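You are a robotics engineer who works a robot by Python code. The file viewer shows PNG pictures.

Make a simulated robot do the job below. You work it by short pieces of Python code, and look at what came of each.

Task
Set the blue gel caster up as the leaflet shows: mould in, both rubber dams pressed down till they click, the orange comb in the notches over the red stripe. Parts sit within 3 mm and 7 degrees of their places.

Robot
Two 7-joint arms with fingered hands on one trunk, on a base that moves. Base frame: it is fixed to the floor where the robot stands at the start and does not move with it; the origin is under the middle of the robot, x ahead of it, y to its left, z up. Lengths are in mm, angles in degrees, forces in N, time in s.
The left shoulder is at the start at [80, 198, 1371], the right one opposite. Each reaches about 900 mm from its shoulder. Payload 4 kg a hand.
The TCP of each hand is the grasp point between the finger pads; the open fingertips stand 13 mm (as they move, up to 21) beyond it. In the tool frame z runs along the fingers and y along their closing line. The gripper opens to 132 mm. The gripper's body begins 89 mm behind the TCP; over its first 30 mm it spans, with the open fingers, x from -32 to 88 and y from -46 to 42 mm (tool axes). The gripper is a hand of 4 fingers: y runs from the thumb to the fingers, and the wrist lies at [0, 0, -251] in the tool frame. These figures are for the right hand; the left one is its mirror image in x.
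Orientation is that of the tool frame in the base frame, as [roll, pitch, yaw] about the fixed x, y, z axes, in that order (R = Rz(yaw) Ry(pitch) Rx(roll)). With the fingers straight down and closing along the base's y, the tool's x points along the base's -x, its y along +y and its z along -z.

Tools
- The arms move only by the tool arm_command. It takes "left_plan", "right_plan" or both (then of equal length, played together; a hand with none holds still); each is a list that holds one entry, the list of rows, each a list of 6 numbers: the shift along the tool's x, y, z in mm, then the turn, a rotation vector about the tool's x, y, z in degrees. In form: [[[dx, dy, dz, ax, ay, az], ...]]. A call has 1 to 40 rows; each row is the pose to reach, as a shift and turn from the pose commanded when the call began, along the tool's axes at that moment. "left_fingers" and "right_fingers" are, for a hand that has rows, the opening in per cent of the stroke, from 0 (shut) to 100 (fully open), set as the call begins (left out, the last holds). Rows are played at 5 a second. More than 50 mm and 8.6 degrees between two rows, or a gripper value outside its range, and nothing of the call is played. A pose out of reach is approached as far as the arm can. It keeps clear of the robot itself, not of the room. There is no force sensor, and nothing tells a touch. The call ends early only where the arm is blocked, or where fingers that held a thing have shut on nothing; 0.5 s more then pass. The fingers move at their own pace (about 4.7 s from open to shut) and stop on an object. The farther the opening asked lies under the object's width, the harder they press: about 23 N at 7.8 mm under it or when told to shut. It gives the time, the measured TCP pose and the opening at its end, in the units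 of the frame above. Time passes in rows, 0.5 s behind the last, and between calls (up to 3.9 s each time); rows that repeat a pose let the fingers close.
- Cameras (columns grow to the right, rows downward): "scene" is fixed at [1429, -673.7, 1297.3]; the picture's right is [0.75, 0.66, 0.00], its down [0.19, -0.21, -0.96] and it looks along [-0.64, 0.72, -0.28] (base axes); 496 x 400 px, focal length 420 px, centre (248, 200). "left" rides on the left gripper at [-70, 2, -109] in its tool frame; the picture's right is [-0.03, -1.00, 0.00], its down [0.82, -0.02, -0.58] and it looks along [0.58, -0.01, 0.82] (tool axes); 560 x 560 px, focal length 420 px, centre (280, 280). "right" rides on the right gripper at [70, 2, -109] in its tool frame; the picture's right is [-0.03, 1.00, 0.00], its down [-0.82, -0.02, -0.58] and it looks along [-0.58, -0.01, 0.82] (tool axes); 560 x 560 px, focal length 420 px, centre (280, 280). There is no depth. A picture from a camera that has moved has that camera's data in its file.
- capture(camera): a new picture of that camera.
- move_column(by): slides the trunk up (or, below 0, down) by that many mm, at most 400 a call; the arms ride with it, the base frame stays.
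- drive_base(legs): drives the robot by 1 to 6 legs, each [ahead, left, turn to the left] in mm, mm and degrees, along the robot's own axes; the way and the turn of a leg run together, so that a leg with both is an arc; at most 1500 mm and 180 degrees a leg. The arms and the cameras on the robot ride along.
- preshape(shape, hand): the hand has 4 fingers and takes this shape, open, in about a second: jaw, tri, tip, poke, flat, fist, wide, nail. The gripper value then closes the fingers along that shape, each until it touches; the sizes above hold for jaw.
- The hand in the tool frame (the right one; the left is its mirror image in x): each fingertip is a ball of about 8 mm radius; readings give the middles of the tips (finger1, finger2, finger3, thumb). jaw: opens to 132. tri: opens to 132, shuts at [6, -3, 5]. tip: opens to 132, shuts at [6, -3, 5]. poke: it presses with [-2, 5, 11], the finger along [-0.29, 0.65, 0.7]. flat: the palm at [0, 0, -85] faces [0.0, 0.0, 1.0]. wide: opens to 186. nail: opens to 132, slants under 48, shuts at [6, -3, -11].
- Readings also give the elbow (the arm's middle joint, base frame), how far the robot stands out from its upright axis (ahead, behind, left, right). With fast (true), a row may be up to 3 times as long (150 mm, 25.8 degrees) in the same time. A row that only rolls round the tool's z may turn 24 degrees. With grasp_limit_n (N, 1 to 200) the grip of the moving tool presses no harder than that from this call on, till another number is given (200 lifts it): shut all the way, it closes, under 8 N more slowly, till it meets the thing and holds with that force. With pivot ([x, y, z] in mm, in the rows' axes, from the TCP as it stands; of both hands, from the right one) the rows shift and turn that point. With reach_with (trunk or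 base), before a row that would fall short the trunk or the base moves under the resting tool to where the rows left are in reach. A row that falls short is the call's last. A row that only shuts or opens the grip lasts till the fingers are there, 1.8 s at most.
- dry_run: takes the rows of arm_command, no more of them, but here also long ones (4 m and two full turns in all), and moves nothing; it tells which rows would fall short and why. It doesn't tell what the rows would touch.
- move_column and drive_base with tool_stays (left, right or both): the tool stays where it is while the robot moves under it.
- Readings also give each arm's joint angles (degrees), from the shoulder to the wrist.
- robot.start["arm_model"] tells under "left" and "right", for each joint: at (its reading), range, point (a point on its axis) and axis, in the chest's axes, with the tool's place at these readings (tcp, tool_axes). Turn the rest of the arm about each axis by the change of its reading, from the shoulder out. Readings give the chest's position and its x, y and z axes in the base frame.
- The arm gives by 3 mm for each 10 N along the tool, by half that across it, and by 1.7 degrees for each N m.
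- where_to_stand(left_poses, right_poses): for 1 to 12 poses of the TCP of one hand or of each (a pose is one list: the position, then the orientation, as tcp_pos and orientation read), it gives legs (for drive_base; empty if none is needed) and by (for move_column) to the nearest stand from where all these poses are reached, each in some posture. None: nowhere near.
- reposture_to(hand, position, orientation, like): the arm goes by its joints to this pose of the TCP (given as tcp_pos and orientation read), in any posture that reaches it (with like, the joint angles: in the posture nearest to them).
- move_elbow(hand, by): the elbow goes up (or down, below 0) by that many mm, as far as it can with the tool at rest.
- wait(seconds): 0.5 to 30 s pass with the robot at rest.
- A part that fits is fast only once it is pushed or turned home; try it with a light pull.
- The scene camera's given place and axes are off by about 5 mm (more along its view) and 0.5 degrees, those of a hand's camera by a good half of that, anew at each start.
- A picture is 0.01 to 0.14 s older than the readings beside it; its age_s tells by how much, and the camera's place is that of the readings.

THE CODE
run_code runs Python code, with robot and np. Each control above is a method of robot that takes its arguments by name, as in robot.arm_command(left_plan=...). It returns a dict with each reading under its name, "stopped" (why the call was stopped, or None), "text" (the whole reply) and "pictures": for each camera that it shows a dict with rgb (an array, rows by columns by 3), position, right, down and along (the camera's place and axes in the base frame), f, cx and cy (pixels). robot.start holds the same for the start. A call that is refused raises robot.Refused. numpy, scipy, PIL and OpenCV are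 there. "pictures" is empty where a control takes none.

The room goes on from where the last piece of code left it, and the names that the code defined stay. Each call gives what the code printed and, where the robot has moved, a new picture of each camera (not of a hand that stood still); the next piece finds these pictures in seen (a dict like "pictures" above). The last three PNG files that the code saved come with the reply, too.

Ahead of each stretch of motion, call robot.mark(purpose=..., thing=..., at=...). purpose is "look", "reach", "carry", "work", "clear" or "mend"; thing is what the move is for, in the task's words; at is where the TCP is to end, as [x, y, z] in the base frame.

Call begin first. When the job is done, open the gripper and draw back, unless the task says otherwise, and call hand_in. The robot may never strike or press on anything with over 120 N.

Request:
begin()

```text
The code runs in /workdir/runs/start0.
t: 0.0
left_tcp_pos: [373.6, 107.8, 986.5]
left_orientation: [-180.0, -0.1, 179.9]
left_gripper_width: 131.9
left_shape: jaw
left_fingertips: [[-18.0, 73.8, 5.2], [17.4, 73.9, 5.4], [18.3, -74.2, 5.1], [-17.6, -73.2, 4.2]]
left_joint angles: [-16.9, -43.9, 81.6, 77.9, 113.5, 155.4, -139.5]
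left_elbow: [94.0, 191.4, 1136.7]
right_tcp_pos: [386.4, -247.9, 985.5]
right_orientation: [180.0, -0.1, 180.0]
right_gripper_width: 131.9
right_shape: jaw
right_fingertips: [[17.8, 74.2, 5.3], [-17.3, 74.3, 4.0], [-18.0, -73.9, 5.3], [17.3, -73.3, 5.3]]
right_joint angles: [9.4, -38.9, 75.4, 81.6, 105.8, 163.9, 6.5]
right_elbow: [99.5, -200.4, 1127.3]
trunk travel left (down, up): [-781.0, 59.0]
robot x, y, heading: [-0.2, -1.0, 0.0]
stands out: [468.0, 275.0, 300.0, 331.0]
chest position: [0.9, -0.4, 1370.7]
chest axes: [[1.0, 0.0, -0.0011], [0.0, 1.0, 0.0002], [0.0011, -0.0002, 1.0]]
at 0 s; pictures: scene, right, left
```

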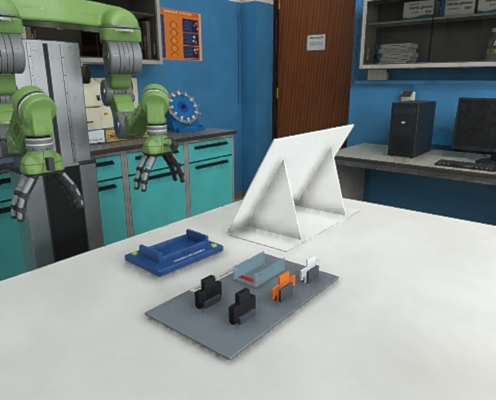

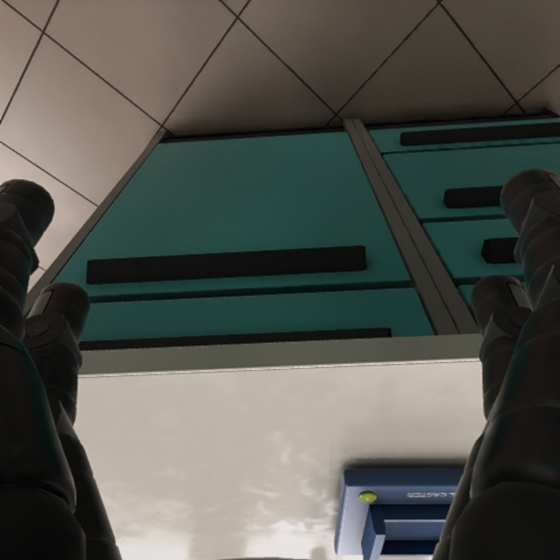

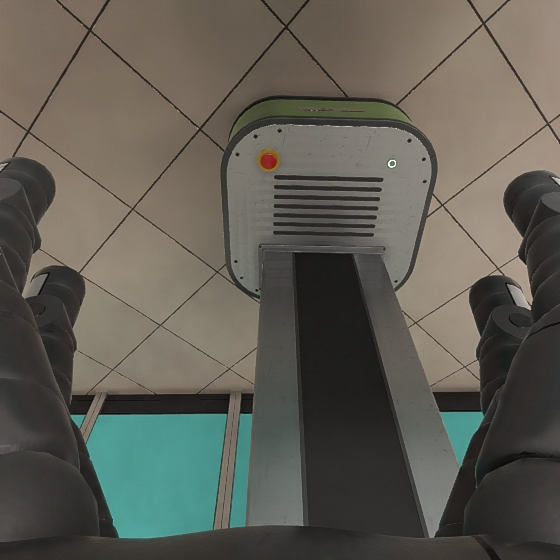

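```python
from PIL import Image
import cv2
for k,v in robot.start.items():
    if k not in ('pictures',): print(k, v if k!='text' else '')
for k,p in robot.start['pictures'].items():
    print(k,{a:b for a,b in p.items() if a!='rgb'})
sc=robot.start['pictures']['scene']
Image.fromarray(sc['rgb']).crop((110,200,360,370)).resize((1500,1020),Image.BICUBIC).save('a.png')
```

```text
stopped None
text 
t 0.0
left_tcp_pos [373.6, 107.8, 986.5]
left_orientation [-180.0, -0.1, 179.9]
left_gripper_width 131.9
left_shape jaw
left_fingertips [[-18.0, 73.8, 5.2], [17.4, 73.9, 5.4], [18.3, -74.2, 5.1], [-17.6, -73.2, 4.2]]
left_joint angles [-16.9, -43.9, 81.6, 77.9, 113.5, 155.4, -139.5]
left_elbow [94.0, 191.4, 1136.7]
right_tcp_pos [386.4, -247.9, 985.5]
right_orientation [180.0, -0.1, 180.0]
right_gripper_width 131.9
right_shape jaw
right_fingertips [[17.8, 74.2, 5.3], [-17.3, 74.3, 4.0], [-18.0, -73.9, 5.3], [17.3, -73.3, 5.3]]
right_joint angles [9.4, -38.9, 75.4, 81.6, 105.8, 163.9, 6.5]
right_elbow [99.5, -200.4, 1127.3]
trunk travel left (down, up) [-781.0, 59.0]
robot x, y, heading [-0.2, -1.0, 0.0]
stands out [468.0, 275.0, 300.0, 331.0]
chest position [0.9, -0.4, 1370.7]
chest axes [[1.0, 0.0, -0.0011], [0.0, 1.0, 0.0002], [0.0011, -0.0002, 1.0]]
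arm_model {'left': {'at': [-16.93, -43.94, 81.56, 77.95, 113.53, 155.43, -139.54], 'range': [[-107.0, 107.0], [-66.0, 124.0], [-26.0, 95.0], [2.0, 147.0], [-164.0, 164.0], [-164.0, 164.0], [-172.0, 172.0]], 'point': [[78.4, 197.9, 100.2], [78.5, 197.9, 0.2], [-32.8, 231.8, -120.9], [92.7, 193.6, -231.8], [191.8, 163.4, -222.0], [370.8, 108.9, -132.2], [370.8, 108.9, -202.2]], 'axis': [[-0.0011, 0.0002, 1.0], [-0.2911, -0.9567, -0.0001], [-0.2911, -0.9567, -0.0001], [-0.2911, -0.9567, -0.0001], [-0.8625, 0.2625, -0.4327], [-0.6594, 0.5619, 0.4994], [-0.001, 0.0002, 1.0]], 'slides': [False, False, False, False, False, False, False], 'tcp': [371.0, 108.9, -383.6], 'tool_axes': [[-1.0, -0.0001, -0.001], [-0.0001, 1.0, -0.0002], [0.001, -0.0002, -1.0]]}, 'right': {'at': [9.36, -38.94, 75.37, 81.62, 105.83, 163.87, 6.46], 'range': [[-107.0, 107.0], [-66.0, 124.0], [-26.0, 95.0], [2.0, 147.0], [-164.0, 164.0], [-164.0, 164.0], [-172.0, 172.0]], 'point': [[78.4, -197.2, 100.3], [78.5, -197.2, 0.3], [-25.5, -180.1, -130.5], [101.6, -201.0, -244.1], [203.4, -217.8, -229.8], [383.9, -247.6, -132.1], [384.0, -247.6, -202.1]], 'axis': [[0.0011, -0.0002, -1.0], [-0.1627, -0.9867, 0.0001], [-0.1627, -0.9867, 0.0001], [-0.1627, -0.9867, 0.0001], [0.8703, -0.1435, 0.4712], [0.861, 0.0973, -0.4992], [0.0012, -0.0002, -1.0]], 'slides': [False, False, False, False, False, False, False], 'tcp': [384.2, -247.6, -383.4], 'tool_axes': [[-1.0, 0.0, -0.0012], [0.0, 1.0, -0.0002], [0.0012, -0.0002, -1.0]]}}
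scene {'position': array([1429. , -673.7, 1297.3]), 'right': array([0.748 , 0.6637, 0.    ]), 'down': array([ 0.1859, -0.2095, -0.96  ]), 'along': array([-0.6371,  0.7181, -0.2801]), 'f': 420.0, 'cx': 248.0, 'cy': 200.0, 'age_s': 0.109}
right {'position': array([ 316.5, -245.7, 1094.9]), 'right': array([ 0.0267,  0.9997, -0.    ]), 'down': array([ 0.8169, -0.0218,  0.5763]), 'along': array([ 0.5761, -0.0154, -0.8173]), 'f': 419.8, 'cx': 280.0, 'cy': 280.0, 'age_s': 0.115}
left {'position': array([ 442.5,  109.7, 1096.6]), 'right': array([ 2.680e-02, -9.997e-01,  3.000e-04]), 'down': array([-0.8163, -0.0217,  0.5772]), 'along': array([-0.5771, -0.0156, -0.8166]), 'f': 419.8, 'cx': 280.0, 'cy': 280.0, 'age_s': 0.139}
at 0 s; pictures: a.png
```

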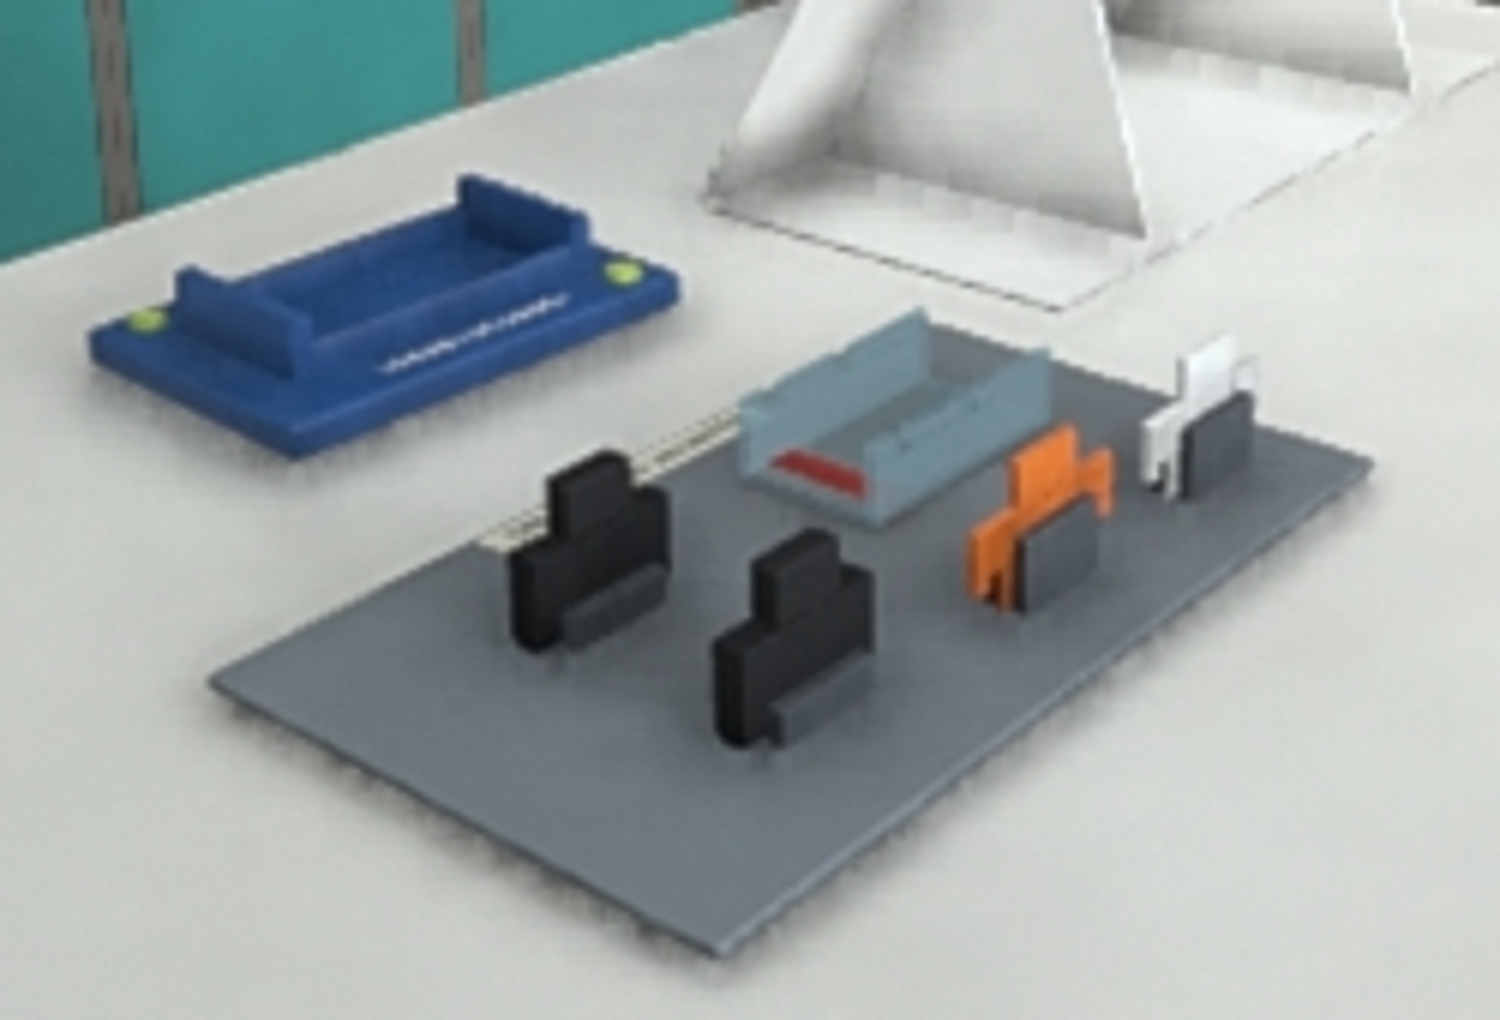

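```python
from scipy.spatial.transform import Rotation as Rot
def ray(p,u,v):
    d=np.array(p['along'])+np.array(p['right'])*(u-p['cx'])/p['f']+np.array(p['down'])*(v-p['cy'])/p['f']
    return np.array(p['position'],float),d/np.linalg.norm(d)
def onz(p,u,v,z):
    o,d=ray(p,u,v); return o+d*(z-o[2])/d[2]
def tri(*obs):
    A=np.zeros((3,3));b=np.zeros(3);rs=[]
    for p,u,v in obs:
        o,d=ray(p,u,v);M=np.eye(3)-np.outer(d,d);A+=M;b+=M@o;rs.append((o,M))
    X=np.linalg.solve(A,b)
    return X,[round(float(np.linalg.norm(M@(X-o))),1) for o,M in rs]
def proj(p,X):
    d=np.array(X,float)-p['position'];z=d@p['along']
    return np.stack([p['cx']+p['f']*(d@p['right'])/z,p['cy']+p['f']*(d@p['down'])/z],-1)
np.set_printoptions(precision=1,suppress=True)
r0=robot.start['pictures']['right']
print(tri((r0,368,497),(sc,134.5,253.2)))
print(tri((r0,344,470),(sc,110+92/6,200+332/6)))
def S(x,y): return 110+x/6,200+y/6
for z in (830,850,870):
  print(z)
  for n,(x,y) in dict(mat1=(210,685),mat2=(720,955),mat3=(1375,465),mat4=(930,322),c1=(295,458),c2=(680,300),c3=(92,360),m1=(742,480),m2=(875,527),m3=(1050,420),d1=(530,650),d2=(735,748),l1=(700,205),l2=(1060,308)).items():
    print(n,onz(sc,*S(x,y),z))
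  print('edge',onz(sc,0,281,z),onz(sc,240,201,z),onz(r0,80,375,z),onz(r0,478,359,z))
Image.fromarray(sc['rgb']).crop((200,100,400,270)).resize((1200,1020),Image.BICUBIC).save('a.png')
```

```text
(array([ 655.5, -185.8,  917.7]), [2.5, 2.5])
(array([ 636.3, -201.6,  908.7]), [1.7, 1.7])
830
mat1 [ 764.  -243.2  830. ]
mat2 [ 994.5 -230.8  830. ]
mat3 [978.9 167.9 830. ]
mat4 [752.5 159.6 830. ]
c1 [ 646.2 -118.9  830. ]
c2 [648.3 101.4 830. ]
c3 [ 500.5 -120.1  830. ]
m1 [795.9 -12.  830. ]
m2 [861.2  -6.4 830. ]
m3 [855.4 113.8 830. ]
d1 [ 829.  -155.2  830. ]
d2 [ 924.9 -151.5  830. ]
l1 [568.  196.9 830. ]
l2 [787.6 212.4 830. ]
edge [ 381.5 -386.6  830. ] [351.9 492.9 830. ] [ 605.1 -437.2  830. ] [593.9 -76.8 830. ]
850
mat1 [ 792.4 -261.7  850. ]
mat2 [1013.1 -249.8  850. ]
mat3 [998.1 131.9 850. ]
mat4 [781.5 123.9 850. ]
c1 [ 679.7 -142.7  850. ]
c2 [681.7  68.3 850. ]
c3 [ 540.3 -143.8  850. ]
m1 [823.  -40.3 850. ]
m2 [885.5 -35.  850. ]
m3 [879.9  80.1 850. ]
d1 [ 854.7 -177.4  850. ]
d2 [ 946.5 -173.9  850. ]
l1 [604.9 159.7 850. ]
l2 [815.  174.5 850. ]
edge [ 426.3 -398.9  850. ] [398. 443. 850.] [ 583.3 -422.8  850. ] [573.  -89.5 850. ]
870
mat1 [ 820.9 -280.1  870. ]
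mat2 [1031.7 -268.7  870. ]
mat3 [1017.4   95.9  870. ]
mat4 [810.4  88.2 870. ]
c1 [ 713.2 -166.4  870. ]
c2 [715.1  35.1 870. ]
c3 [ 580.  -167.5  870. ]
m1 [850.1 -68.6 870. ]
m2 [909.8 -63.5 870. ]
m3 [904.5  46.4 870. ]
d1 [ 880.3 -199.6  870. ]
d2 [ 968.1 -196.2  870. ]
l1 [641.7 122.4 870. ]
l2 [842.5 136.5 870. ]
edge [ 471.1 -411.2  870. ] [444.1 393.  870. ] [ 561.5 -408.3  870. ] [ 552.1 -102.3  870. ]
at 0 s; pictures: a.png
```

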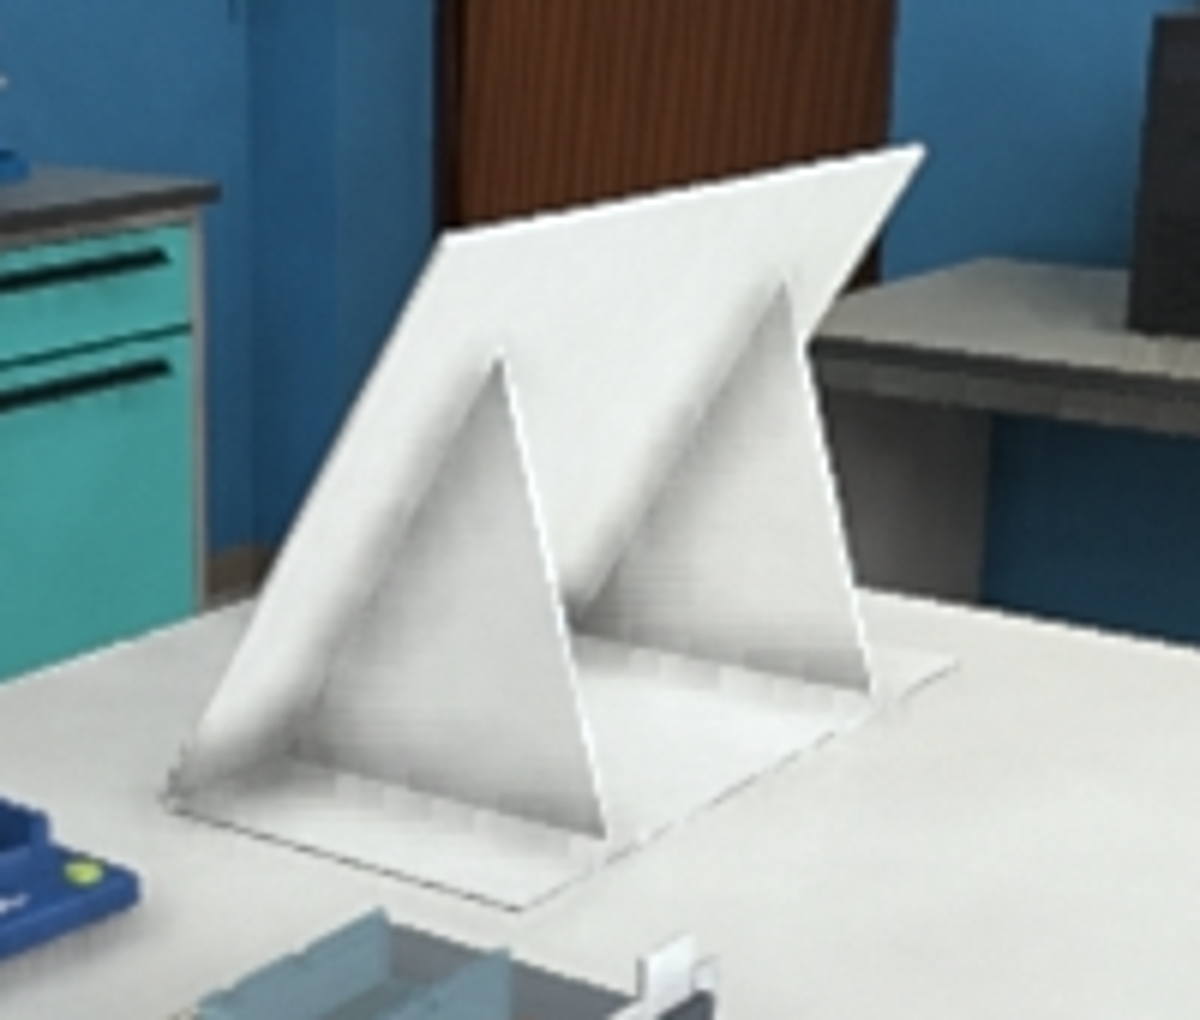

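```python
z=897
for n,(x,y) in dict(mat1=(210,685),mat2=(720,955),mat3=(1375,465),mat4=(930,322),c1=(295,458),c2=(680,300),c3=(92,360),m1=(742,480),m2=(875,527),m3=(1050,420),d1=(530,650),d1b=(668,600),d2=(735,748),d2b=(872,685),oc=(1000,608),ocb=(1098,560),wc=(1165,497),l1=(700,205),l2=(1060,308)).items():
    print(n,onz(sc,*S(x,y),z))
print('edge',onz(sc,0,281,z),onz(sc,240,201,z),onz(r0,80,375,z),onz(r0,478,359,z))
print('leaf far',onz(sc,200+958/6,100+660/6,z), 'table far',onz(sc,345,198,z),onz(sc,495,224,z))
print('cab bottom',onz(r0,165,138,0),onz(r0,345,127,0),onz(r0,165,140,100),onz(r0,345,130,100))
o,d=ray(sc,200+443/6,100+235/6);print('leaf top',o+d*(85-o[1])/d[1])
o,d=ray(sc,*S(590,462));print('dam top',o+d*(915-o[0])/d[0])
o,d=ray(sc,*S(795,540));print('dam top',o+d*(997-o[0])/d[0])
o,d=ray(sc,*S(1042,437));print('comb top',o+d*(995-o[0])/d[0])
for yaw in (180,90,-90):
    r=robot.where_to_stand(right_poses=[[997,-195,960,180,0,yaw],[997,-195,1020,180,0,yaw],[995,-100,960,180,0,yaw],[910,-50,920,180,0,yaw],[695,-105,940,180,0,yaw]])
    print(yaw,r['text'])
```

```text
mat1 [ 859.3 -305.   897. ]
mat2 [1056.8 -294.3  897. ]
mat3 [1043.4   47.3  897. ]
mat4 [849.5  40.1 897. ]
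c1 [ 758.4 -198.5  897. ]
c2 [760.2  -9.7 897. ]
c3 [ 633.7 -199.4  897. ]
m1 [ 886.7 -106.9  897. ]
m2 [ 942.6 -102.1  897. ]
m3 [937.6   0.9 897. ]
d1 [ 915.  -229.5  897. ]
d1b [ 925.1 -181.   897. ]
d2 [ 997.2 -226.4  897. ]
d2b [1004.7 -176.   897. ]
oc [1005.6 -116.1  897. ]
ocb [1010.7  -71.2  897. ]
wc [1002.3  -20.9  897. ]
l1 [691.5  72.1 897. ]
l2 [879.5  85.3 897. ]
edge [ 531.7 -427.8  897. ] [506.3 325.6 897. ] [ 532.1 -388.8  897. ] [ 523.8 -119.5  897. ]
leaf far [855.8 501.7 897. ] table far [753.1 593.7 897. ] [1206.   636.6  897. ]
cab bottom [ 632.8 -550.6    0. ] [617.6 -88.7   0. ] [ 608.6 -523.6  100. ] [ 596.9 -102.6  100. ]
leaf top [ 834.9   85.  1161.7]
dam top [ 915.  -202.9  949.3]
dam top [ 997.  -200.8  951.6]
comb top [995.  -81.9 939.3]
180 legs: [[300.0, -225.0, 0.0], [0.0, 0.0, 60.0]]
by: 0.0
90 legs: [[300.0, -225.0, 0.0], [0.0, 0.0, 60.0]]
by: 0.0
-90 legs: [[300.0, -225.0, 0.0], [0.0, 0.0, 60.0]]
by: 0.0
at 0 s; pictures: scene
```

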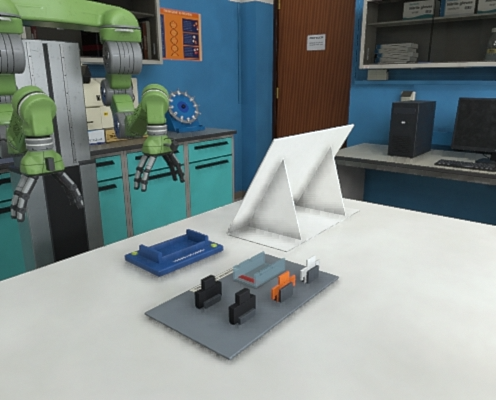

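```python
from scipy.optimize import least_squares
l0=robot.start['pictures']['left']
for z in (200,250,300):
    print(z,[onz(l0,u,v,z)[:2] for u,v in [(325,118),(222,165),(232,135),(260,119),(437,165),(425,135),(395,119),(226,260),(412,265),(245,296)]])
print('bottom',[onz(l0,u,v,40)[:2] for u,v in [(325,97),(240,112),(405,112)]])
# cabinet front: assume plane x
for u,v in [(165,138),(345,127),(90,283),(365,268),(88,262),(365,247),(390,329),(78,352),(478,334)]:
    o,d=ray(r0,u,v);print((u,v),[o+d*(x-o[0])/d[0] for x in (530,560,590)])
AM=robot.start['arm_model']
def fk(hand,q):
    m=AM[hand];R=np.eye(3);t=np.zeros(3);pts=[]
    for i in range(7):
        a=np.array(m['axis'][i]);a/=np.linalg.norm(a);p=np.array(m['point'][i])
        pts.append(R@p+t)
        Ri=Rot.from_rotvec(a*np.radians(q[i]-m['at'][i])).as_matrix()
        t=R@(p-Ri@p)+t;R=R@Ri
    return R@np.array(m['tcp'])+t,R@np.array(m['tool_axes']).T,pts
def RPY(o): return Rot.from_euler('xyz',o,degrees=True).as_matrix()
def ik(hand,pos,Rw,base,q0=None):
    m=AM[hand];Rb=RPY([0,0,base[2]]);c=np.array([base[0],base[1],base[3]])
    p=Rb.T@(np.array(pos)-c);R=Rb.T@Rw
    q0=np.array(m['at'] if q0 is None else q0,float);rg=np.array(m['range'])
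    q0=np.clip(q0,rg[:,0]+1.1,rg[:,1]-1.1)
    def f(q):
        a,b,_=fk(hand,q)
        return np.r_[a-p,Rot.from_matrix(b.T@R).as_rotvec()*300,(q-q0)*0.01]
    s=least_squares(f,q0,bounds=(rg[:,0]+1,rg[:,1]-1))
    return s.x,np.linalg.norm(s.fun[:6])
for base in ([240,-200,45,1371],[240,-200,45,1300],[260,-200,60,1371]):
    print(base)
    for pos in ([997,-200,945],[1000,-90,940],[912,-52,915],[697,-105,940]):
        for yaw in (90,180,270):
            q,e=ik('right',pos,RPY([180,0,yaw]),base);print(pos,yaw,q,round(e,1))
```

```text
200 [array([218.9,  11. ]), array([114. , 227.9]), array([179.3, 203.4]), array([213.3, 144.6]), array([ 126.5, -243.1]), array([ 190.2, -202.2]), array([ 220.7, -133.2]), array([-132.8,  230.8]), array([-135.3, -242.8]), array([-246.3,  185.2])]
250 [array([231.3,  16.5]), array([132.3, 221.3]), array([194. , 198.2]), array([226.1, 142.6]), array([ 144.2, -223.5]), array([ 204.2, -184.8]), array([ 233.1, -119.6]), array([-100.7,  224.1]), array([-103.1, -223.2]), array([-207.9,  181. ])]
300 [array([243.8,  22. ]), array([150.6, 214.7]), array([208.7, 193. ]), array([238.9, 140.7]), array([ 161.8, -203.8]), array([ 218.3, -167.4]), array([ 245.5, -106.1]), array([-68.7, 217.3]), array([ -70.9, -203.5]), array([-169.5,  176.8])]
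bottom [array([226.5,  -2.4]), array([187.4, 198.8]), array([ 197.9, -197.5])]
(165, 138) [array([ 530. , -451.5,  356. ]), array([ 560. , -480.4,  252.1]), array([ 590. , -509.3,  148.3])]
(345, 127) [array([ 530. , -134.4,  318.5]), array([ 560. , -118.7,  209.4]), array([ 590. , -103.1,  100.3])]
(90, 283) [array([ 530. , -421. ,  790.2]), array([ 560. , -445.7,  747.4]), array([ 590. , -470.3,  704.6])]
(365, 268) [array([ 530. , -173.9,  776. ]), array([ 560. , -163.8,  731.2]), array([ 590. , -153.8,  686.3])]
(88, 262) [array([ 530. , -436.1,  755. ]), array([ 560. , -462.9,  707.2]), array([ 590. , -489.6,  659.5])]
(365, 247) [array([ 530. , -167.8,  738.9]), array([ 560. , -156.9,  688.9]), array([ 590. , -145.9,  638.8])]
(390, 329) [array([ 530. , -168.9,  858.9]), array([ 560. , -158.1,  825.7]), array([ 590. , -147.3,  792.5])]
(78, 352) [array([ 530. , -397.5,  876.8]), array([ 560. , -418.9,  846.2]), array([ 590. , -440.2,  815.5])]
(478, 334) [array([ 530. , -106.2,  866.2]), array([560. , -86.6, 834.1]), array([590. , -67. , 801.9])]
[240, -200, 45, 1371]
[997, -200, 945] 90 [ 36.5  37.4  18.8  44.6 135.7 125.7 144.2] 0.0
[997, -200, 945] 180 [ 36.5  36.   23.1  40.6 136.7 124.   55.2] 0.0
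[997, -200, 945] 270 [ 36.5  34.6  28.   35.7 138.1 121.8 -33.4] 0.0
[1000, -90, 940] 90 [ 26.1  49.5   9.5  34.7 141.9 115.  160.8] 0.0
[1000, -90, 940] 180 [ 26.1  48.8  11.9  32.4 142.3 114.1  71.3] 0.0
[1000, -90, 940] 270 [ 26.1  48.1  14.6  29.6 143.  112.9 -18.1] 0.0
[912, -52, 915] 90 [ 19.1  26.   23.1  52.9 134.4 127.7 160.4] 0.0
[912, -52, 915] 180 [ 19.1  24.1  28.4  48.3 135.7 125.7  71.6] 0.0
[912, -52, 915] 270 [ 19.1  22.2  34.3  42.7 137.3 123.1 -16.8] 0.0
[697, -105, 940] 90 [ 10.7 -25.1  49.3  93.6 106.6 163.  141. ] 0.0
[697, -105, 940] 180 [ 10.7 -25.1  49.3  93.6 106.6 163.   51. ] 0.0
[697, -105, 940] 270 [ 10.7 -36.7  68.9  79.  122.2 145.  -23.4] 0.0
[240, -200, 45, 1300]
[997, -200, 945] 90 [ 36.5  39.5  20.8  50.9 122.3 144.9 130.8] 0.0
[997, -200, 945] 180 [ 36.5  36.8  28.7  43.8 125.4 140.9  43.9] 0.0
[997, -200, 945] 270 [ 36.5  34.5  36.8  35.5 128.8 136.1 -42.7] 0.0
[1000, -90, 940] 90 [ 26.1  48.9  14.6  41.3 131.3 132.6 150.2] 0.0
[1000, -90, 940] 180 [ 26.1  47.5  19.   37.2 132.5 130.7  61.5] 0.0
[1000, -90, 940] 270 [ 26.1  46.2  24.   32.1 134.1 128.2 -26.9] 0.0
[912, -52, 915] 90 [ 19.1  28.9  23.1  61.3 118.5 149.6 144.5] 0.0
[912, -52, 915] 180 [ 19.1  24.9  33.4  52.7 122.8 144.3  58.7] 0.0
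[912, -52, 915] 270 [ 19.1  21.5  43.5  43.  127.3 138.3 -26.8] 0.0
[697, -105, 940] 90 [ 10.7 -42.1  86.4  73.5 106.6 163.  141. ] 0.0
[697, -105, 940] 180 [ 10.7 -42.1  86.4  73.5 106.6 163.   51. ] 0.0
[697, -105, 940] 270 [ 10.7 -45.1  91.   69.9 112.8 156.2 -32.8] 0.0
[260, -200, 60, 1371]
[997, -200, 945] 90 [ 56.7  25.3  25.9  55.6 128.8 136.1 132.2] 0.0
[997, -200, 945] 180 [ 56.7  22.6  33.1  49.3 131.  132.9  44.3] 0.0
[997, -200, 945] 270 [ 56.7  20.2  40.8  41.9 133.6 129.1 -43.1] 0.0
[1000, -90, 940] 90 [ 45.2  31.1  22.   50.2 133.  129.9 147.9] 0.0
[1000, -90, 940] 180 [ 45.2  29.2  27.4  45.4 134.4 127.8  59.3] 0.0
[1000, -90, 940] 270 [ 45.1  27.4  33.4  39.5 136.1 125.  -29. ] 0.0
[912, -52, 915] 90 [ 38.   12.7  28.8  66.6 127.2 138.5 149.2] 0.0
[912, -52, 915] 180 [ 38.    9.1  37.4  59.5 129.8 134.7  61.8] 0.0
[912, -52, 915] 270 [ 38.    5.6  46.6  51.2 132.8 130.2 -25.2] 0.0
[697, -105, 940] 90 [ 31.  -36.6  49.5 104.9 106.6 163.  135.6] 0.0
[697, -105, 940] 180 [ 31.1 -36.6  49.5 104.9 106.6 163.   45.6] 0.0
[697, -105, 940] 270 [ 31.  -50.   69.5  91.3 123.2 143.7 -27.8] 0.0
at 0 s; pictures: none, as the robot has not moved
```

```python
print('caster wall top',tri((r0,378,535),(sc,*S(182,270))), tri((r0,369,505),(sc,*S(176,320))))
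Image.fromarray(r0['rgb']).crop((320,440,480,560)).resize((1280,960),Image.BICUBIC).save('a.png')
from scipy.spatial.transform import Slerp
ST={'r':robot.start}
CMD={}
def meas(hand,r=None):
    r=r or ST['r'];return np.array(r[hand+'_tcp_pos'],float),RPY(r[hand+'_orientation'])
def show(r,hands=('right',)):
    ST['r']=r
    print('t',r['t'],'stopped',r['stopped'])
    for h in hands: print(h,r[h+'_tcp_pos'],r[h+'_orientation'],'w',r[h+'_gripper_width'],'q',r[h+'_joint angles'],'elbow',r[h+'_elbow'])
def path(p0,R0,wps,step=35,astep=7,n=None):
    P=[np.array(p0,float)]+[np.array(w[0],float) for w in wps];Rs=[R0]+[w[1] for w in wps]
    c=[0]
    for i in range(1,len(P)):
        c.append(c[-1]+max(np.linalg.norm(P[i]-P[i-1])/step,np.degrees(Rot.from_matrix(Rs[i-1].T@Rs[i]).magnitude())/astep,1e-6))
    n=n or max(1,int(np.ceil(c[-1]-1e-6)))
    ts=np.minimum(np.linspace(0,c[-1],n+1)[1:],c[-1]);sl=Slerp(c,Rot.from_matrix(np.array(Rs)));P=np.array(P)
    return [(np.array([np.interp(t,c,P[:,k]) for k in range(3)]),sl(t).as_matrix()) for t in ts]
def rows(p0,R0,poses):
    return [[float(x) for x in np.r_[R0.T@(p-p0),Rot.from_matrix(R0.T@R).as_rotvec(degrees=True)]] for p,R in poses]
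def D(yaw): return RPY([180,0,yaw])
base=[220,-170,60,1371]
RL=RPY([0,0,4])@RPY([0,-42,0])@D(0)
print(RL[:,2],RL@np.array([.58,0,.82]),np.array([465,268,1096])+RL@np.array([-70,2,-109]))
print(ik('left',[465,268,1096],RL,base))
for p in ([660,-105,1040],[697,-105,1020],[697,-105,1060],[850,-60,1040]):
    print(p,ik('right',p,D(180),base))
```

```text
caster wall top (array([ 671.2, -179.8,  939.8]), [2.0, 2.0]) (array([ 668.1, -182.7,  918.8]), [1.0, 1.0])
[ 0.7  0.  -0.7] [ 1.   0.1 -0.2] [ 340.5  257.3 1130.2]
(array([ -8.9,  -7.6,  40.4, 104.3, 163. , 130.4,  11.9]), np.float64(0.01354342412332093))
[660, -105, 1040] (array([ 37.4, -65. ,  94. ,  89.7, 106.6, 163. ,  39.2]), np.float64(7.181988244150299))
[697, -105, 1020] (array([ 40.3, -53.4,  91.3,  79.9, 106.6, 163. ,  36.3]), np.float64(0.0015532888450953573))
[697, -105, 1060] (array([ 40.3, -57.2,  94. ,  84.2, 106.6, 163. ,  36.3]), np.float64(23.98517356134977))
[850, -60, 1040] (array([ 41.5,  -4.8,  74.9,  47.7, 106.6, 163. ,  35.1]), np.float64(0.0027494948167826874))
at 0 s; pictures: a.png
```

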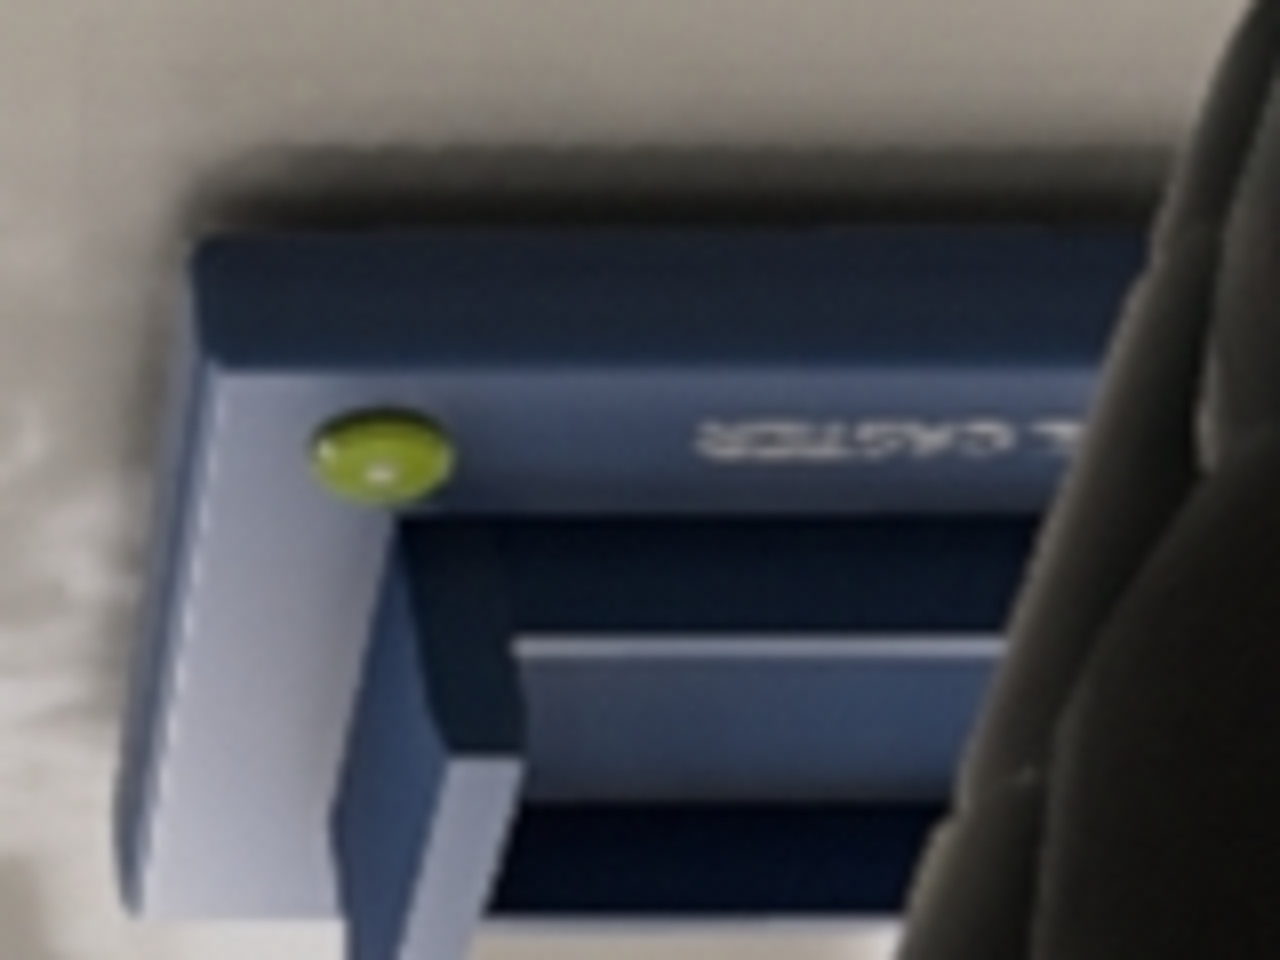

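```python
robot.mark(purpose="reach",thing="mould",at=[628,40,986])
r=robot.drive_base(legs=[[110.5,-269.3,60]])
show(r,('left','right'));print(r['robot x, y, heading'],r['chest position'],r['stands out'])
```

```text
t 3.5 stopped None
left [319.0, 210.7, 986.8] [179.9, -0.3, -120.7] w 131.9 q [-16.9, -43.8, 81.6, 77.7, 113.5, 155.5, -139.6] elbow [103.7, 15.1, 1140.0]
right [632.8, 40.3, 985.3] [179.9, -0.2, -120.8] w 131.9 q [9.4, -39.0, 75.5, 81.5, 105.8, 163.9, 6.4] elbow [448.3, -180.4, 1126.9]
[221.0, -165.3, 59.2] [223.1, -163.4, 1370.1] [469.0, 275.0, 299.0, 332.0]
at 4 s; pictures: scene, right, left
```

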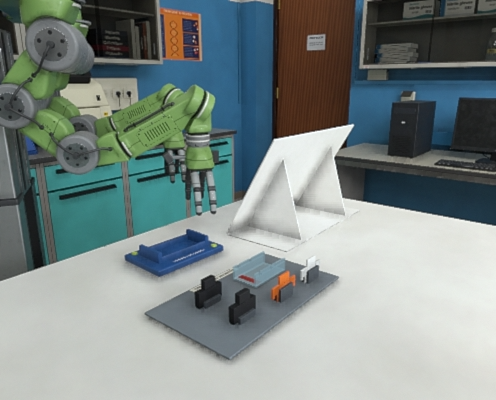

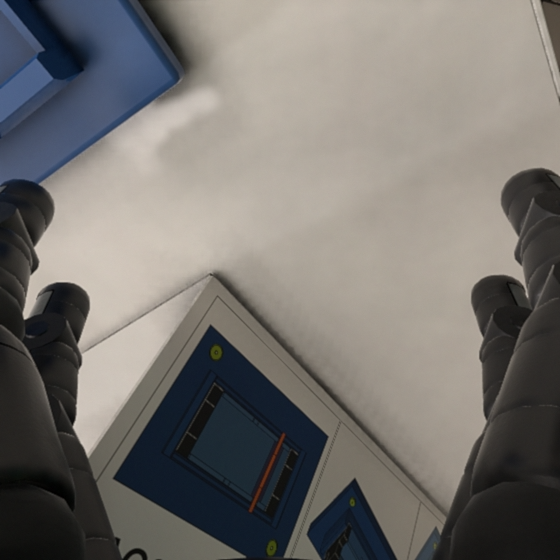

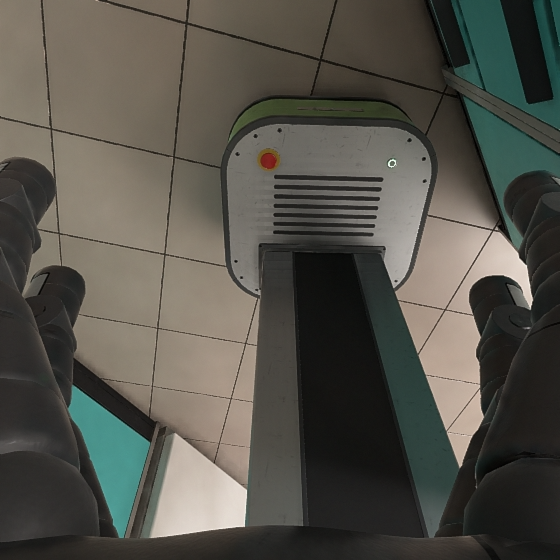

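```python
V={'r0':r0,'r1':seen['right']};POSE={'r0':meas('right',robot.start),'r1':meas('right')}
pl,Rl=meas('left');pr,Rr=meas('right')
PL=path(pl,Rl,[([465,268,1096],RL)]);n=len(PL)
PR=path(pr,Rr,[([670,-105,1010],D(180))],n=n)
print(n)
d=robot.dry_run(left_plan=[rows(pl,Rl,PL)],right_plan=[rows(pr,Rr,PR)]);print(d['text'])
```

```text
19
right hand would fall short: row 1, 2, 3, 4, 5, 6, 7, 8, 9, 10, 11, 12, 13, 14, 15, 16, 17, 18, 19 (row 1: the arm would meet the robot's body; short by 7.0 mm and 3.0 degrees; no clear posture reaches the last pose from here; it does with the base 71.0 mm ahead and 71.0 to the left; it does with the tool turned by [0.0, -15.0, 0.0] degrees about the base axes; with reach_with the robot looks for a place from which the rows are in reach)
left fingertips at the last pose, as now bent (base frame): [[459.0, 194.0, 1081.0], [485.0, 195.0, 1105.0], [475.0, 343.0, 1106.0], [448.0, 341.0, 1081.0]]
right fingertips at the last pose, as now bent (base frame): [[650.0, -31.0, 1007.0], [686.0, -31.0, 1007.0], [687.0, -179.0, 1007.0], [651.0, -179.0, 1007.0]]
at 4 s; pictures: scene
```

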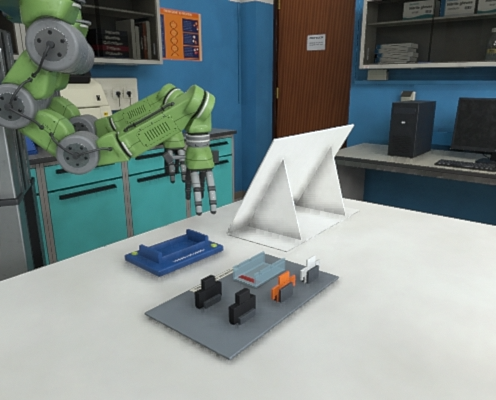

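```python
def dry(wps,hand='right',**k):
    p,R=meas(hand);P=path(p,R,wps,**k)
    t=robot.dry_run(**{hand+'_plan':[rows(p,R,P)]})['text']
    return len(P),[l for l in t.split('\n') if 'fingertips' not in l]
for p in ([697,-105,985],[697,-105,1000],[697,-105,1015],[697,-160,1000],[697,-160,985],[697,-160,960],[697,-50,1000],[720,-105,1000],[750,-105,1010],[997,-200,985],[1000,-90,940]):
    print(p,dry([(p,D(180))],step=45,astep=8))
```

```text
[697, -105, 985] (8, ["right hand would fall short: row 1, 2, 3, 4, 5, 6, 7, 8 (row 1: the arm would meet the robot's body; short by 17.0 mm and 6.0 degrees; the last pose is in reach with the trunk moved by 50.0 mm; with reach_with the robot looks for a place from which the rows are in reach)"])
[697, -105, 1000] (8, ["right hand would fall short: row 1, 2, 3, 4, 5, 6, 7, 8 (row 1: the arm would meet the robot's body; short by 19.0 mm and 7.0 degrees; the last pose is in reach with the trunk moved by 50.0 mm; with reach_with the robot looks for a place from which the rows are in reach)"])
[697, -105, 1015] (8, ["right hand would fall short: row 1, 2, 3, 4, 5, 6, 7, 8 (row 1: the arm would meet the robot's body; short by 19.0 mm and 7.0 degrees; no clear posture reaches the last pose from here; it does with the base 71.0 mm ahead and 71.0 to the left; it does with the tool turned by [11.0, -11.0, 0.0] degrees about the base axes; with reach_with the robot looks for a place from which the rows are in reach)"])
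[697, -160, 1000] (8, ["right hand would fall short: row 1, 2, 3, 4, 5, 6, 7, 8 (row 1: the arm would meet the robot's body; short by 25.0 mm and 7.0 degrees; the last pose is in reach with the trunk moved by 50.0 mm; with reach_with the robot looks for a place from which the rows are in reach)"])
[697, -160, 985] (8, ["right hand would fall short: row 1, 2, 3, 4, 5, 6, 7, 8 (row 1: the arm would meet the robot's body; short by 25.0 mm and 7.0 degrees; the last pose is in reach with the trunk moved by 50.0 mm; with reach_with the robot looks for a place from which the rows are in reach)"])
[697, -160, 960] (8, ["right hand would fall short: row 1, 2, 3, 4, 5, 6, 7, 8 (row 1: the arm would meet the robot's body; short by 24.0 mm and 7.0 degrees; another posture of the arm reaches the last pose; with reach_with the robot looks for a place from which the rows are in reach)"])
[697, -50, 1000] (8, ["right hand would fall short: row 1, 2, 3, 4, 5, 6, 7, 8 (row 1: the arm would meet the robot's body; short by 9.0 mm and 5.0 degrees; the last pose is in reach with the trunk moved by 50.0 mm; with reach_with the robot looks for a place from which the rows are in reach)"])
[720, -105, 1000] (8, ["right hand would fall short: row 1, 2, 3, 4, 5, 6, 7, 8 (row 1: the arm would meet the robot's body; short by 17.0 mm and 6.0 degrees; the last pose is in reach with the trunk moved by 50.0 mm; with reach_with the robot looks for a place from which the rows are in reach)"])
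[750, -105, 1010] (8, ["right hand would fall short: row 1, 2, 3, 4, 5, 6, 7, 8 (row 1: the arm would meet the robot's body; short by 15.0 mm and 5.0 degrees; another posture of the arm reaches the last pose; with reach_with the robot looks for a place from which the rows are in reach)"])
[997, -200, 985] (10, ['every row is in reach'])
[1000, -90, 940] (9, ['every row is in reach'])
at 4 s; pictures: scene
```

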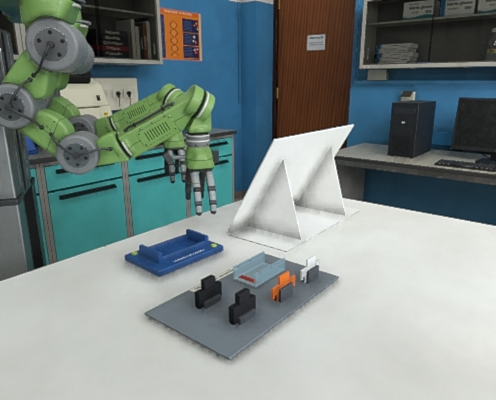

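```python
for h in (1370,1420,1428):
  base=[223,-163.4,59.2,h];print(h)
  for p in ([697,-105,1000],[697,-160,1000],[697,-160,960],[997,-200,945],[1000,-90,935],[912,-52,910]):
    q,e=ik('right',p,D(180),base);print(p,q,round(e,1),fk('right',q)[2][2])
```

```text
1370
[697, -105, 1000] [ 40.  -49.9  82.8  84.8 106.6 163.   35.8] 0.0 [ -19.7 -114.6 -108. ]
[697, -160, 1000] [ 51.3 -52.9  82.5  88.2 106.6 163.   24.5] 0.0 [  -5.3  -92.7 -101.1]
[697, -160, 960] [ 51.3 -42.   62.5  97.3 106.6 163.   24.5] 0.0 [   8.3 -109.6 -124.6]
[997, -200, 945] [ 59.5  34.4  24.8  41.1 136.1 125.   45.8] 0.0 [ 126.8 -279.1 -138.2]
[1000, -90, 935] [ 48.5  39.7  19.3  37.7 139.4 119.5  60.1] 0.0 [ 149.8 -277.8 -128.7]
[912, -52, 910] [ 42.4  15.3  34.   53.8 133.1 129.7  60. ] 0.0 [ 111.5 -227.2 -161.7]
1420
[697, -105, 1000] [ 40.  -36.5  57.1  97.2 106.6 163.   35.8] 0.0 [   2.2 -133.  -134.9]
[697, -160, 1000] [ 51.3 -39.8  58.1  99.1 108.3 161.2  26.2] 0.0 [  11.4 -113.3 -128.8]
[697, -160, 960] [ 51.3 -37.6  50.4  98.9 121.4 146.   39.3] 0.0 [  14.6 -117.4 -133. ]
[997, -200, 945] [ 59.5  36.3  19.   37.3 142.8 113.1  52.5] 0.0 [ 129.  -282.9 -135.1]
[1000, -90, 935] [ 48.5  43.1  12.2  32.8 145.9 107.   66.6] 0.0 [ 154.6 -283.3 -122.2]
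[912, -52, 910] [ 42.4  16.5  29.3  49.5 140.5 117.4  67.4] 0.0 [ 114.  -229.5 -160.7]
1428
[697, -105, 1000] [ 40.  -34.4  52.8  99.1 107.4 162.2  36.5] 0.0 [   6.1 -136.3 -138.5]
[697, -160, 1000] [ 51.3 -38.9  55.7  99.7 110.8 158.4  28.8] 0.0 [  12.7 -115.  -130.6]
[697, -160, 960] [ 51.3 -37.5  49.7  98.3 123.7 143.1  41.6] 0.0 [  14.7 -117.5 -133.1]
[997, -200, 945] [ 59.5  36.8  17.8  36.5 143.8 111.1  53.6] 0.0 [ 129.7 -284.  -134.1]
[1000, -90, 935] [ 48.5  44.1  10.7  31.8 147.  104.8  67.7] 0.0 [ 156.  -284.8 -120.3]
[912, -52, 910] [ 42.4  16.9  28.4  48.7 141.6 115.4  68.4] 0.0 [ 114.8 -230.2 -160.4]
at 4 s; pictures: none, as the robot has not moved
```

```python
robot.mark(purpose="reach",thing="mould",at=[633,40,1040])
r=robot.move_column(by=55);show(r,('left','right'))
V['r2']=robot.capture(camera='right')['pictures']['right'];POSE['r2']=meas('right')
for p in ([670,-105,1010],[697,-105,1000],[697,-105,1015],[697,-105,1030],[697,-160,1015],[697,-160,1000],[697,-160,960],[697,-50,1000],[997,-200,945],[1000,-90,935]):
    print(p,dry([(p,D(180))],step=45,astep=8))
print(dry([([465,268,1096],RL)],'left'))
```

```text
t 4.7 stopped None
left [318.1, 212.0, 1041.7] [179.9, -0.1, -120.6] w 131.9 q [-16.9, -44.3, 82.7, 77.2, 113.3, 155.7, -139.8] elbow [104.9, 13.9, 1191.8]
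right [632.3, 40.4, 1041.7] [-180.0, -0.2, -120.8] w 131.9 q [9.4, -39.6, 76.8, 80.8, 106.0, 163.6, 6.6] elbow [445.6, -180.2, 1182.1]
[670, -105, 1010] (8, ["right hand would fall short: row 1, 2, 3, 4, 5, 6, 7, 8 (row 1: the arm would meet the robot's body; short by 16.0 mm and 6.0 degrees; no clear posture reaches the last pose from here; it does with the base 100.0 mm ahead and 0.0 to the left; it does with the tool turned by [15.0, 0.0, 0.0] degrees about the base axes; with reach_with the robot looks for a place from which the rows are in reach)"])
[697, -105, 1000] (8, ['every row is in reach'])
[697, -105, 1015] (8, ["right hand would fall short: row 1, 2 (row 1: the arm would meet the robot's body; short by 5.0 mm and 2.0 degrees; another posture of the arm reaches the last pose; with reach_with the robot looks for a place from which the rows are in reach)"])
[697, -105, 1030] (8, ["right hand would fall short: row 1, 2, 3, 4, 5, 6, 7, 8 (row 1: the arm would meet the robot's body; short by 16.0 mm and 6.0 degrees; no clear posture reaches the last pose from here; it does with the base 100.0 mm ahead and 0.0 to the left; it does with the tool turned by [15.0, 0.0, 0.0] degrees about the base axes; with reach_with the robot looks for a place from which the rows are in reach)"])
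[697, -160, 1015] (8, ["right hand would fall short: row 1, 2, 3, 4, 5, 6, 7, 8 (row 1: the arm would meet the robot's body; short by 23.0 mm and 6.0 degrees; another posture of the arm reaches the last pose; with reach_with the robot looks for a place from which the rows are in reach)"])
[697, -160, 1000] (8, ["right hand would fall short: row 1, 2, 3, 4, 5, 6, 7, 8 (row 1: the arm would meet the robot's body; short by 22.0 mm and 6.0 degrees; another posture of the arm reaches the last pose; with reach_with the robot looks for a place from which the rows are in reach)"])
[697, -160, 960] (8, ['every row is in reach'])
[697, -50, 1000] (8, ['every row is in reach'])
[997, -200, 945] (10, ['every row is in reach'])
[1000, -90, 935] (9, ['every row is in reach'])
(19, ['left hand would fall short: row 19 (row 19: joint 5 at its end (1 is at the shoulder); short by 7.0 mm and 6.0 degrees; another posture of the arm reaches the last pose; with reach_with the robot looks for a place from which the rows are in reach)'])
at 5 s; pictures: scene, right, left
```

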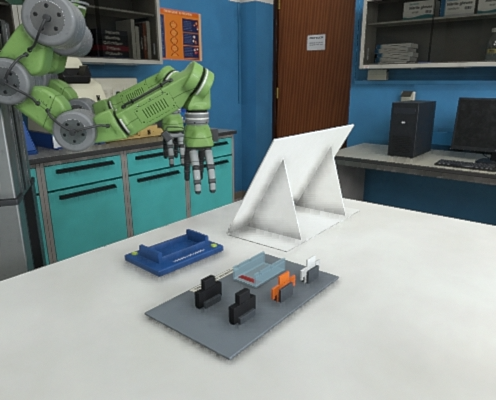

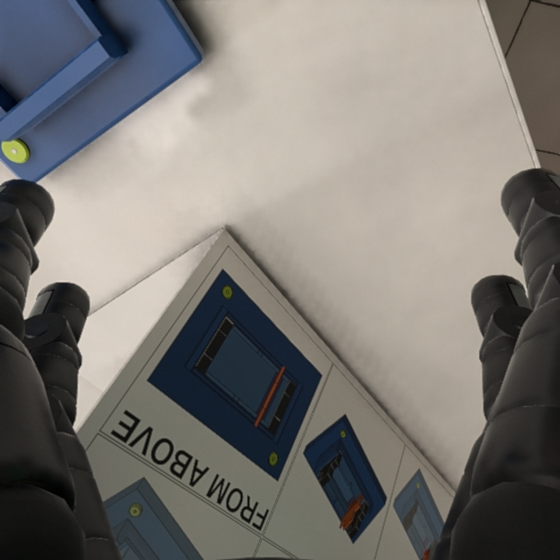

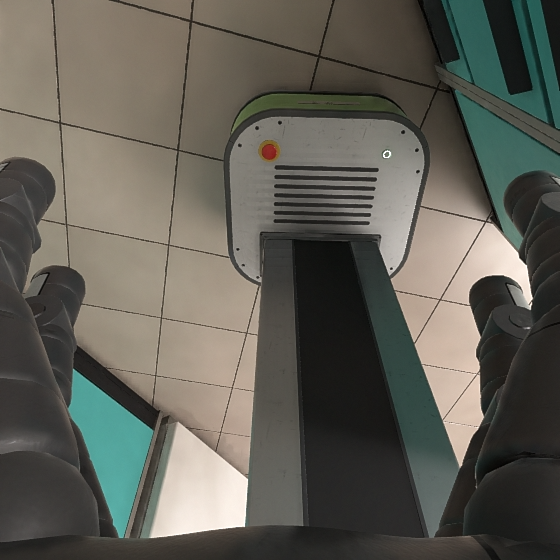

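```python
RL=RPY([0,0,4])@RPY([0,-35,0])@D(0)
pl,Rl=meas('left');pr,Rr=meas('right')
PL=path(pl,Rl,[([470,268,1140],RL)]);n=len(PL)
PR=path(pr,Rr,[([697,-105,1000],D(180))],n=n)
d=robot.dry_run(left_plan=[rows(pl,Rl,PL)],right_plan=[rows(pr,Rr,PR)]);print(d['text'])
if 'every row is in reach' in d['text']:
    robot.mark(purpose="look",thing="leaflet",at=[470,268,1140])
    r=robot.arm_command(left_plan=[rows(pl,Rl,PL)],right_plan=[rows(pr,Rr,PR)]);show(r,('left','right'))
```

```text
every row is in reach
left fingertips at the last pose, as now bent (base frame): [[463.0, 192.0, 1126.0], [492.0, 194.0, 1147.0], [482.0, 342.0, 1147.0], [453.0, 340.0, 1126.0]]
right fingertips at the last pose, as now bent (base frame): [[678.0, -31.0, 995.0], [714.0, -31.0, 995.0], [714.0, -179.0, 995.0], [678.0, -179.0, 995.0]]
t 8.8 stopped stopped in row 19 (right hand): the arm was blocked (arm near the robot's body); the commanded pose is now the measured one
left [452.2, 260.3, 1127.5] [-175.6, -32.0, -12.3] w 131.9 q [-9.8, -15.3, 58.0, 89.2, 152.9, 140.3, -10.6] elbow [155.6, 79.3, 1164.4]
right [689.2, -86.6, 1005.2] [-180.0, 0.2, -172.9] w 131.9 q [36.4, -39.7, 61.3, 94.7, 112.5, 156.8, 38.3] elbow [422.0, -201.3, 1150.6]
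at 9 s; pictures: scene, right, left
```

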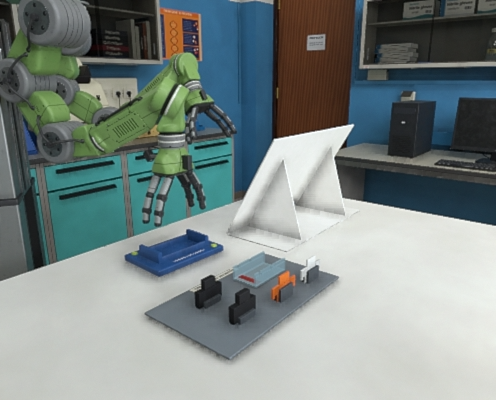

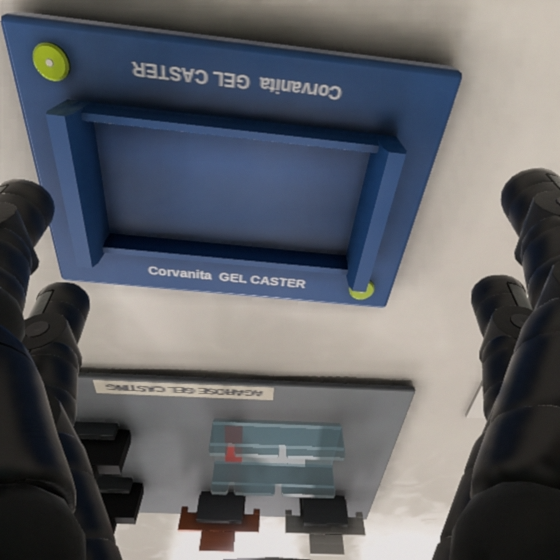

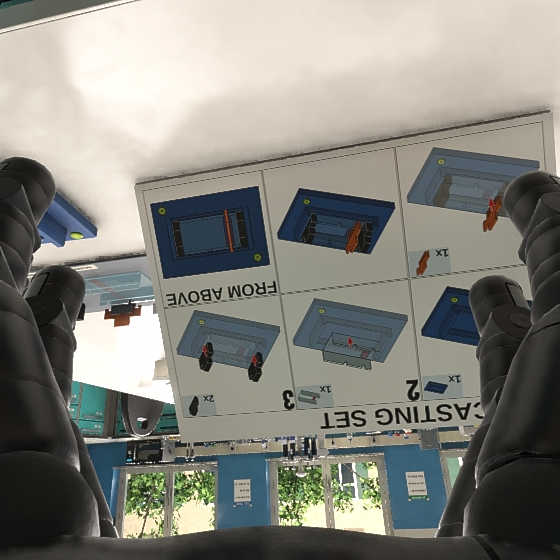

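```python
V['r3']=seen['right'];POSE['r3']=meas('right');V['l1']=seen['left']
def zoom(p,box,s,name,grid=True,gamma=1.0,pts=None,lines=None):
    im=p['rgb'] if isinstance(p,dict) else p
    x0,y0,x1,y1=box
    a=(255*(im[y0:y1,x0:x1]/255.)**gamma).astype(np.uint8)
    a=cv2.resize(a,None,fx=s,fy=s,interpolation=cv2.INTER_CUBIC).copy()
    T=lambda u,v:(int(round((u-x0)*s)),int(round((v-y0)*s)))
    if grid:
        g=10 if s>=5 else 20
        for u in range((x0//g+1)*g,x1,g):
            cv2.line(a,T(u,y0),(T(u,y0)[0],8),(255,255,0));cv2.putText(a,str(u),(T(u,y0)[0]-12,20),0,0.4,(255,255,0))
        for v in range((y0//g+1)*g,y1,g):
            cv2.line(a,T(x0,v),(8,T(x0,v)[1]),(255,255,0));cv2.putText(a,str(v),(10,T(x0,v)[1]+4),0,0.4,(255,255,0))
    for u,v in (pts if pts is not None else []): cv2.circle(a,T(u,v),3,(255,0,255),-1)
    for A,B in (lines or []): cv2.line(a,T(*proj(p,A)),T(*proj(p,B)),(0,255,0),1,cv2.LINE_AA)
    Image.fromarray(a).save(name)
Image.fromarray(V['l1']['rgb']).crop((130,105,560,450)).rotate(180).resize((1720,1380),Image.LANCZOS).save('a.png')
zoom(V['r3'],(0,0,480,320),3,'b.png',gamma=0.7)
zoom(V['r3'],(170,400,380,560),7,'c.png',gamma=0.8)
```

```text
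at 9 s; pictures: a.png, b.png, c.png
```

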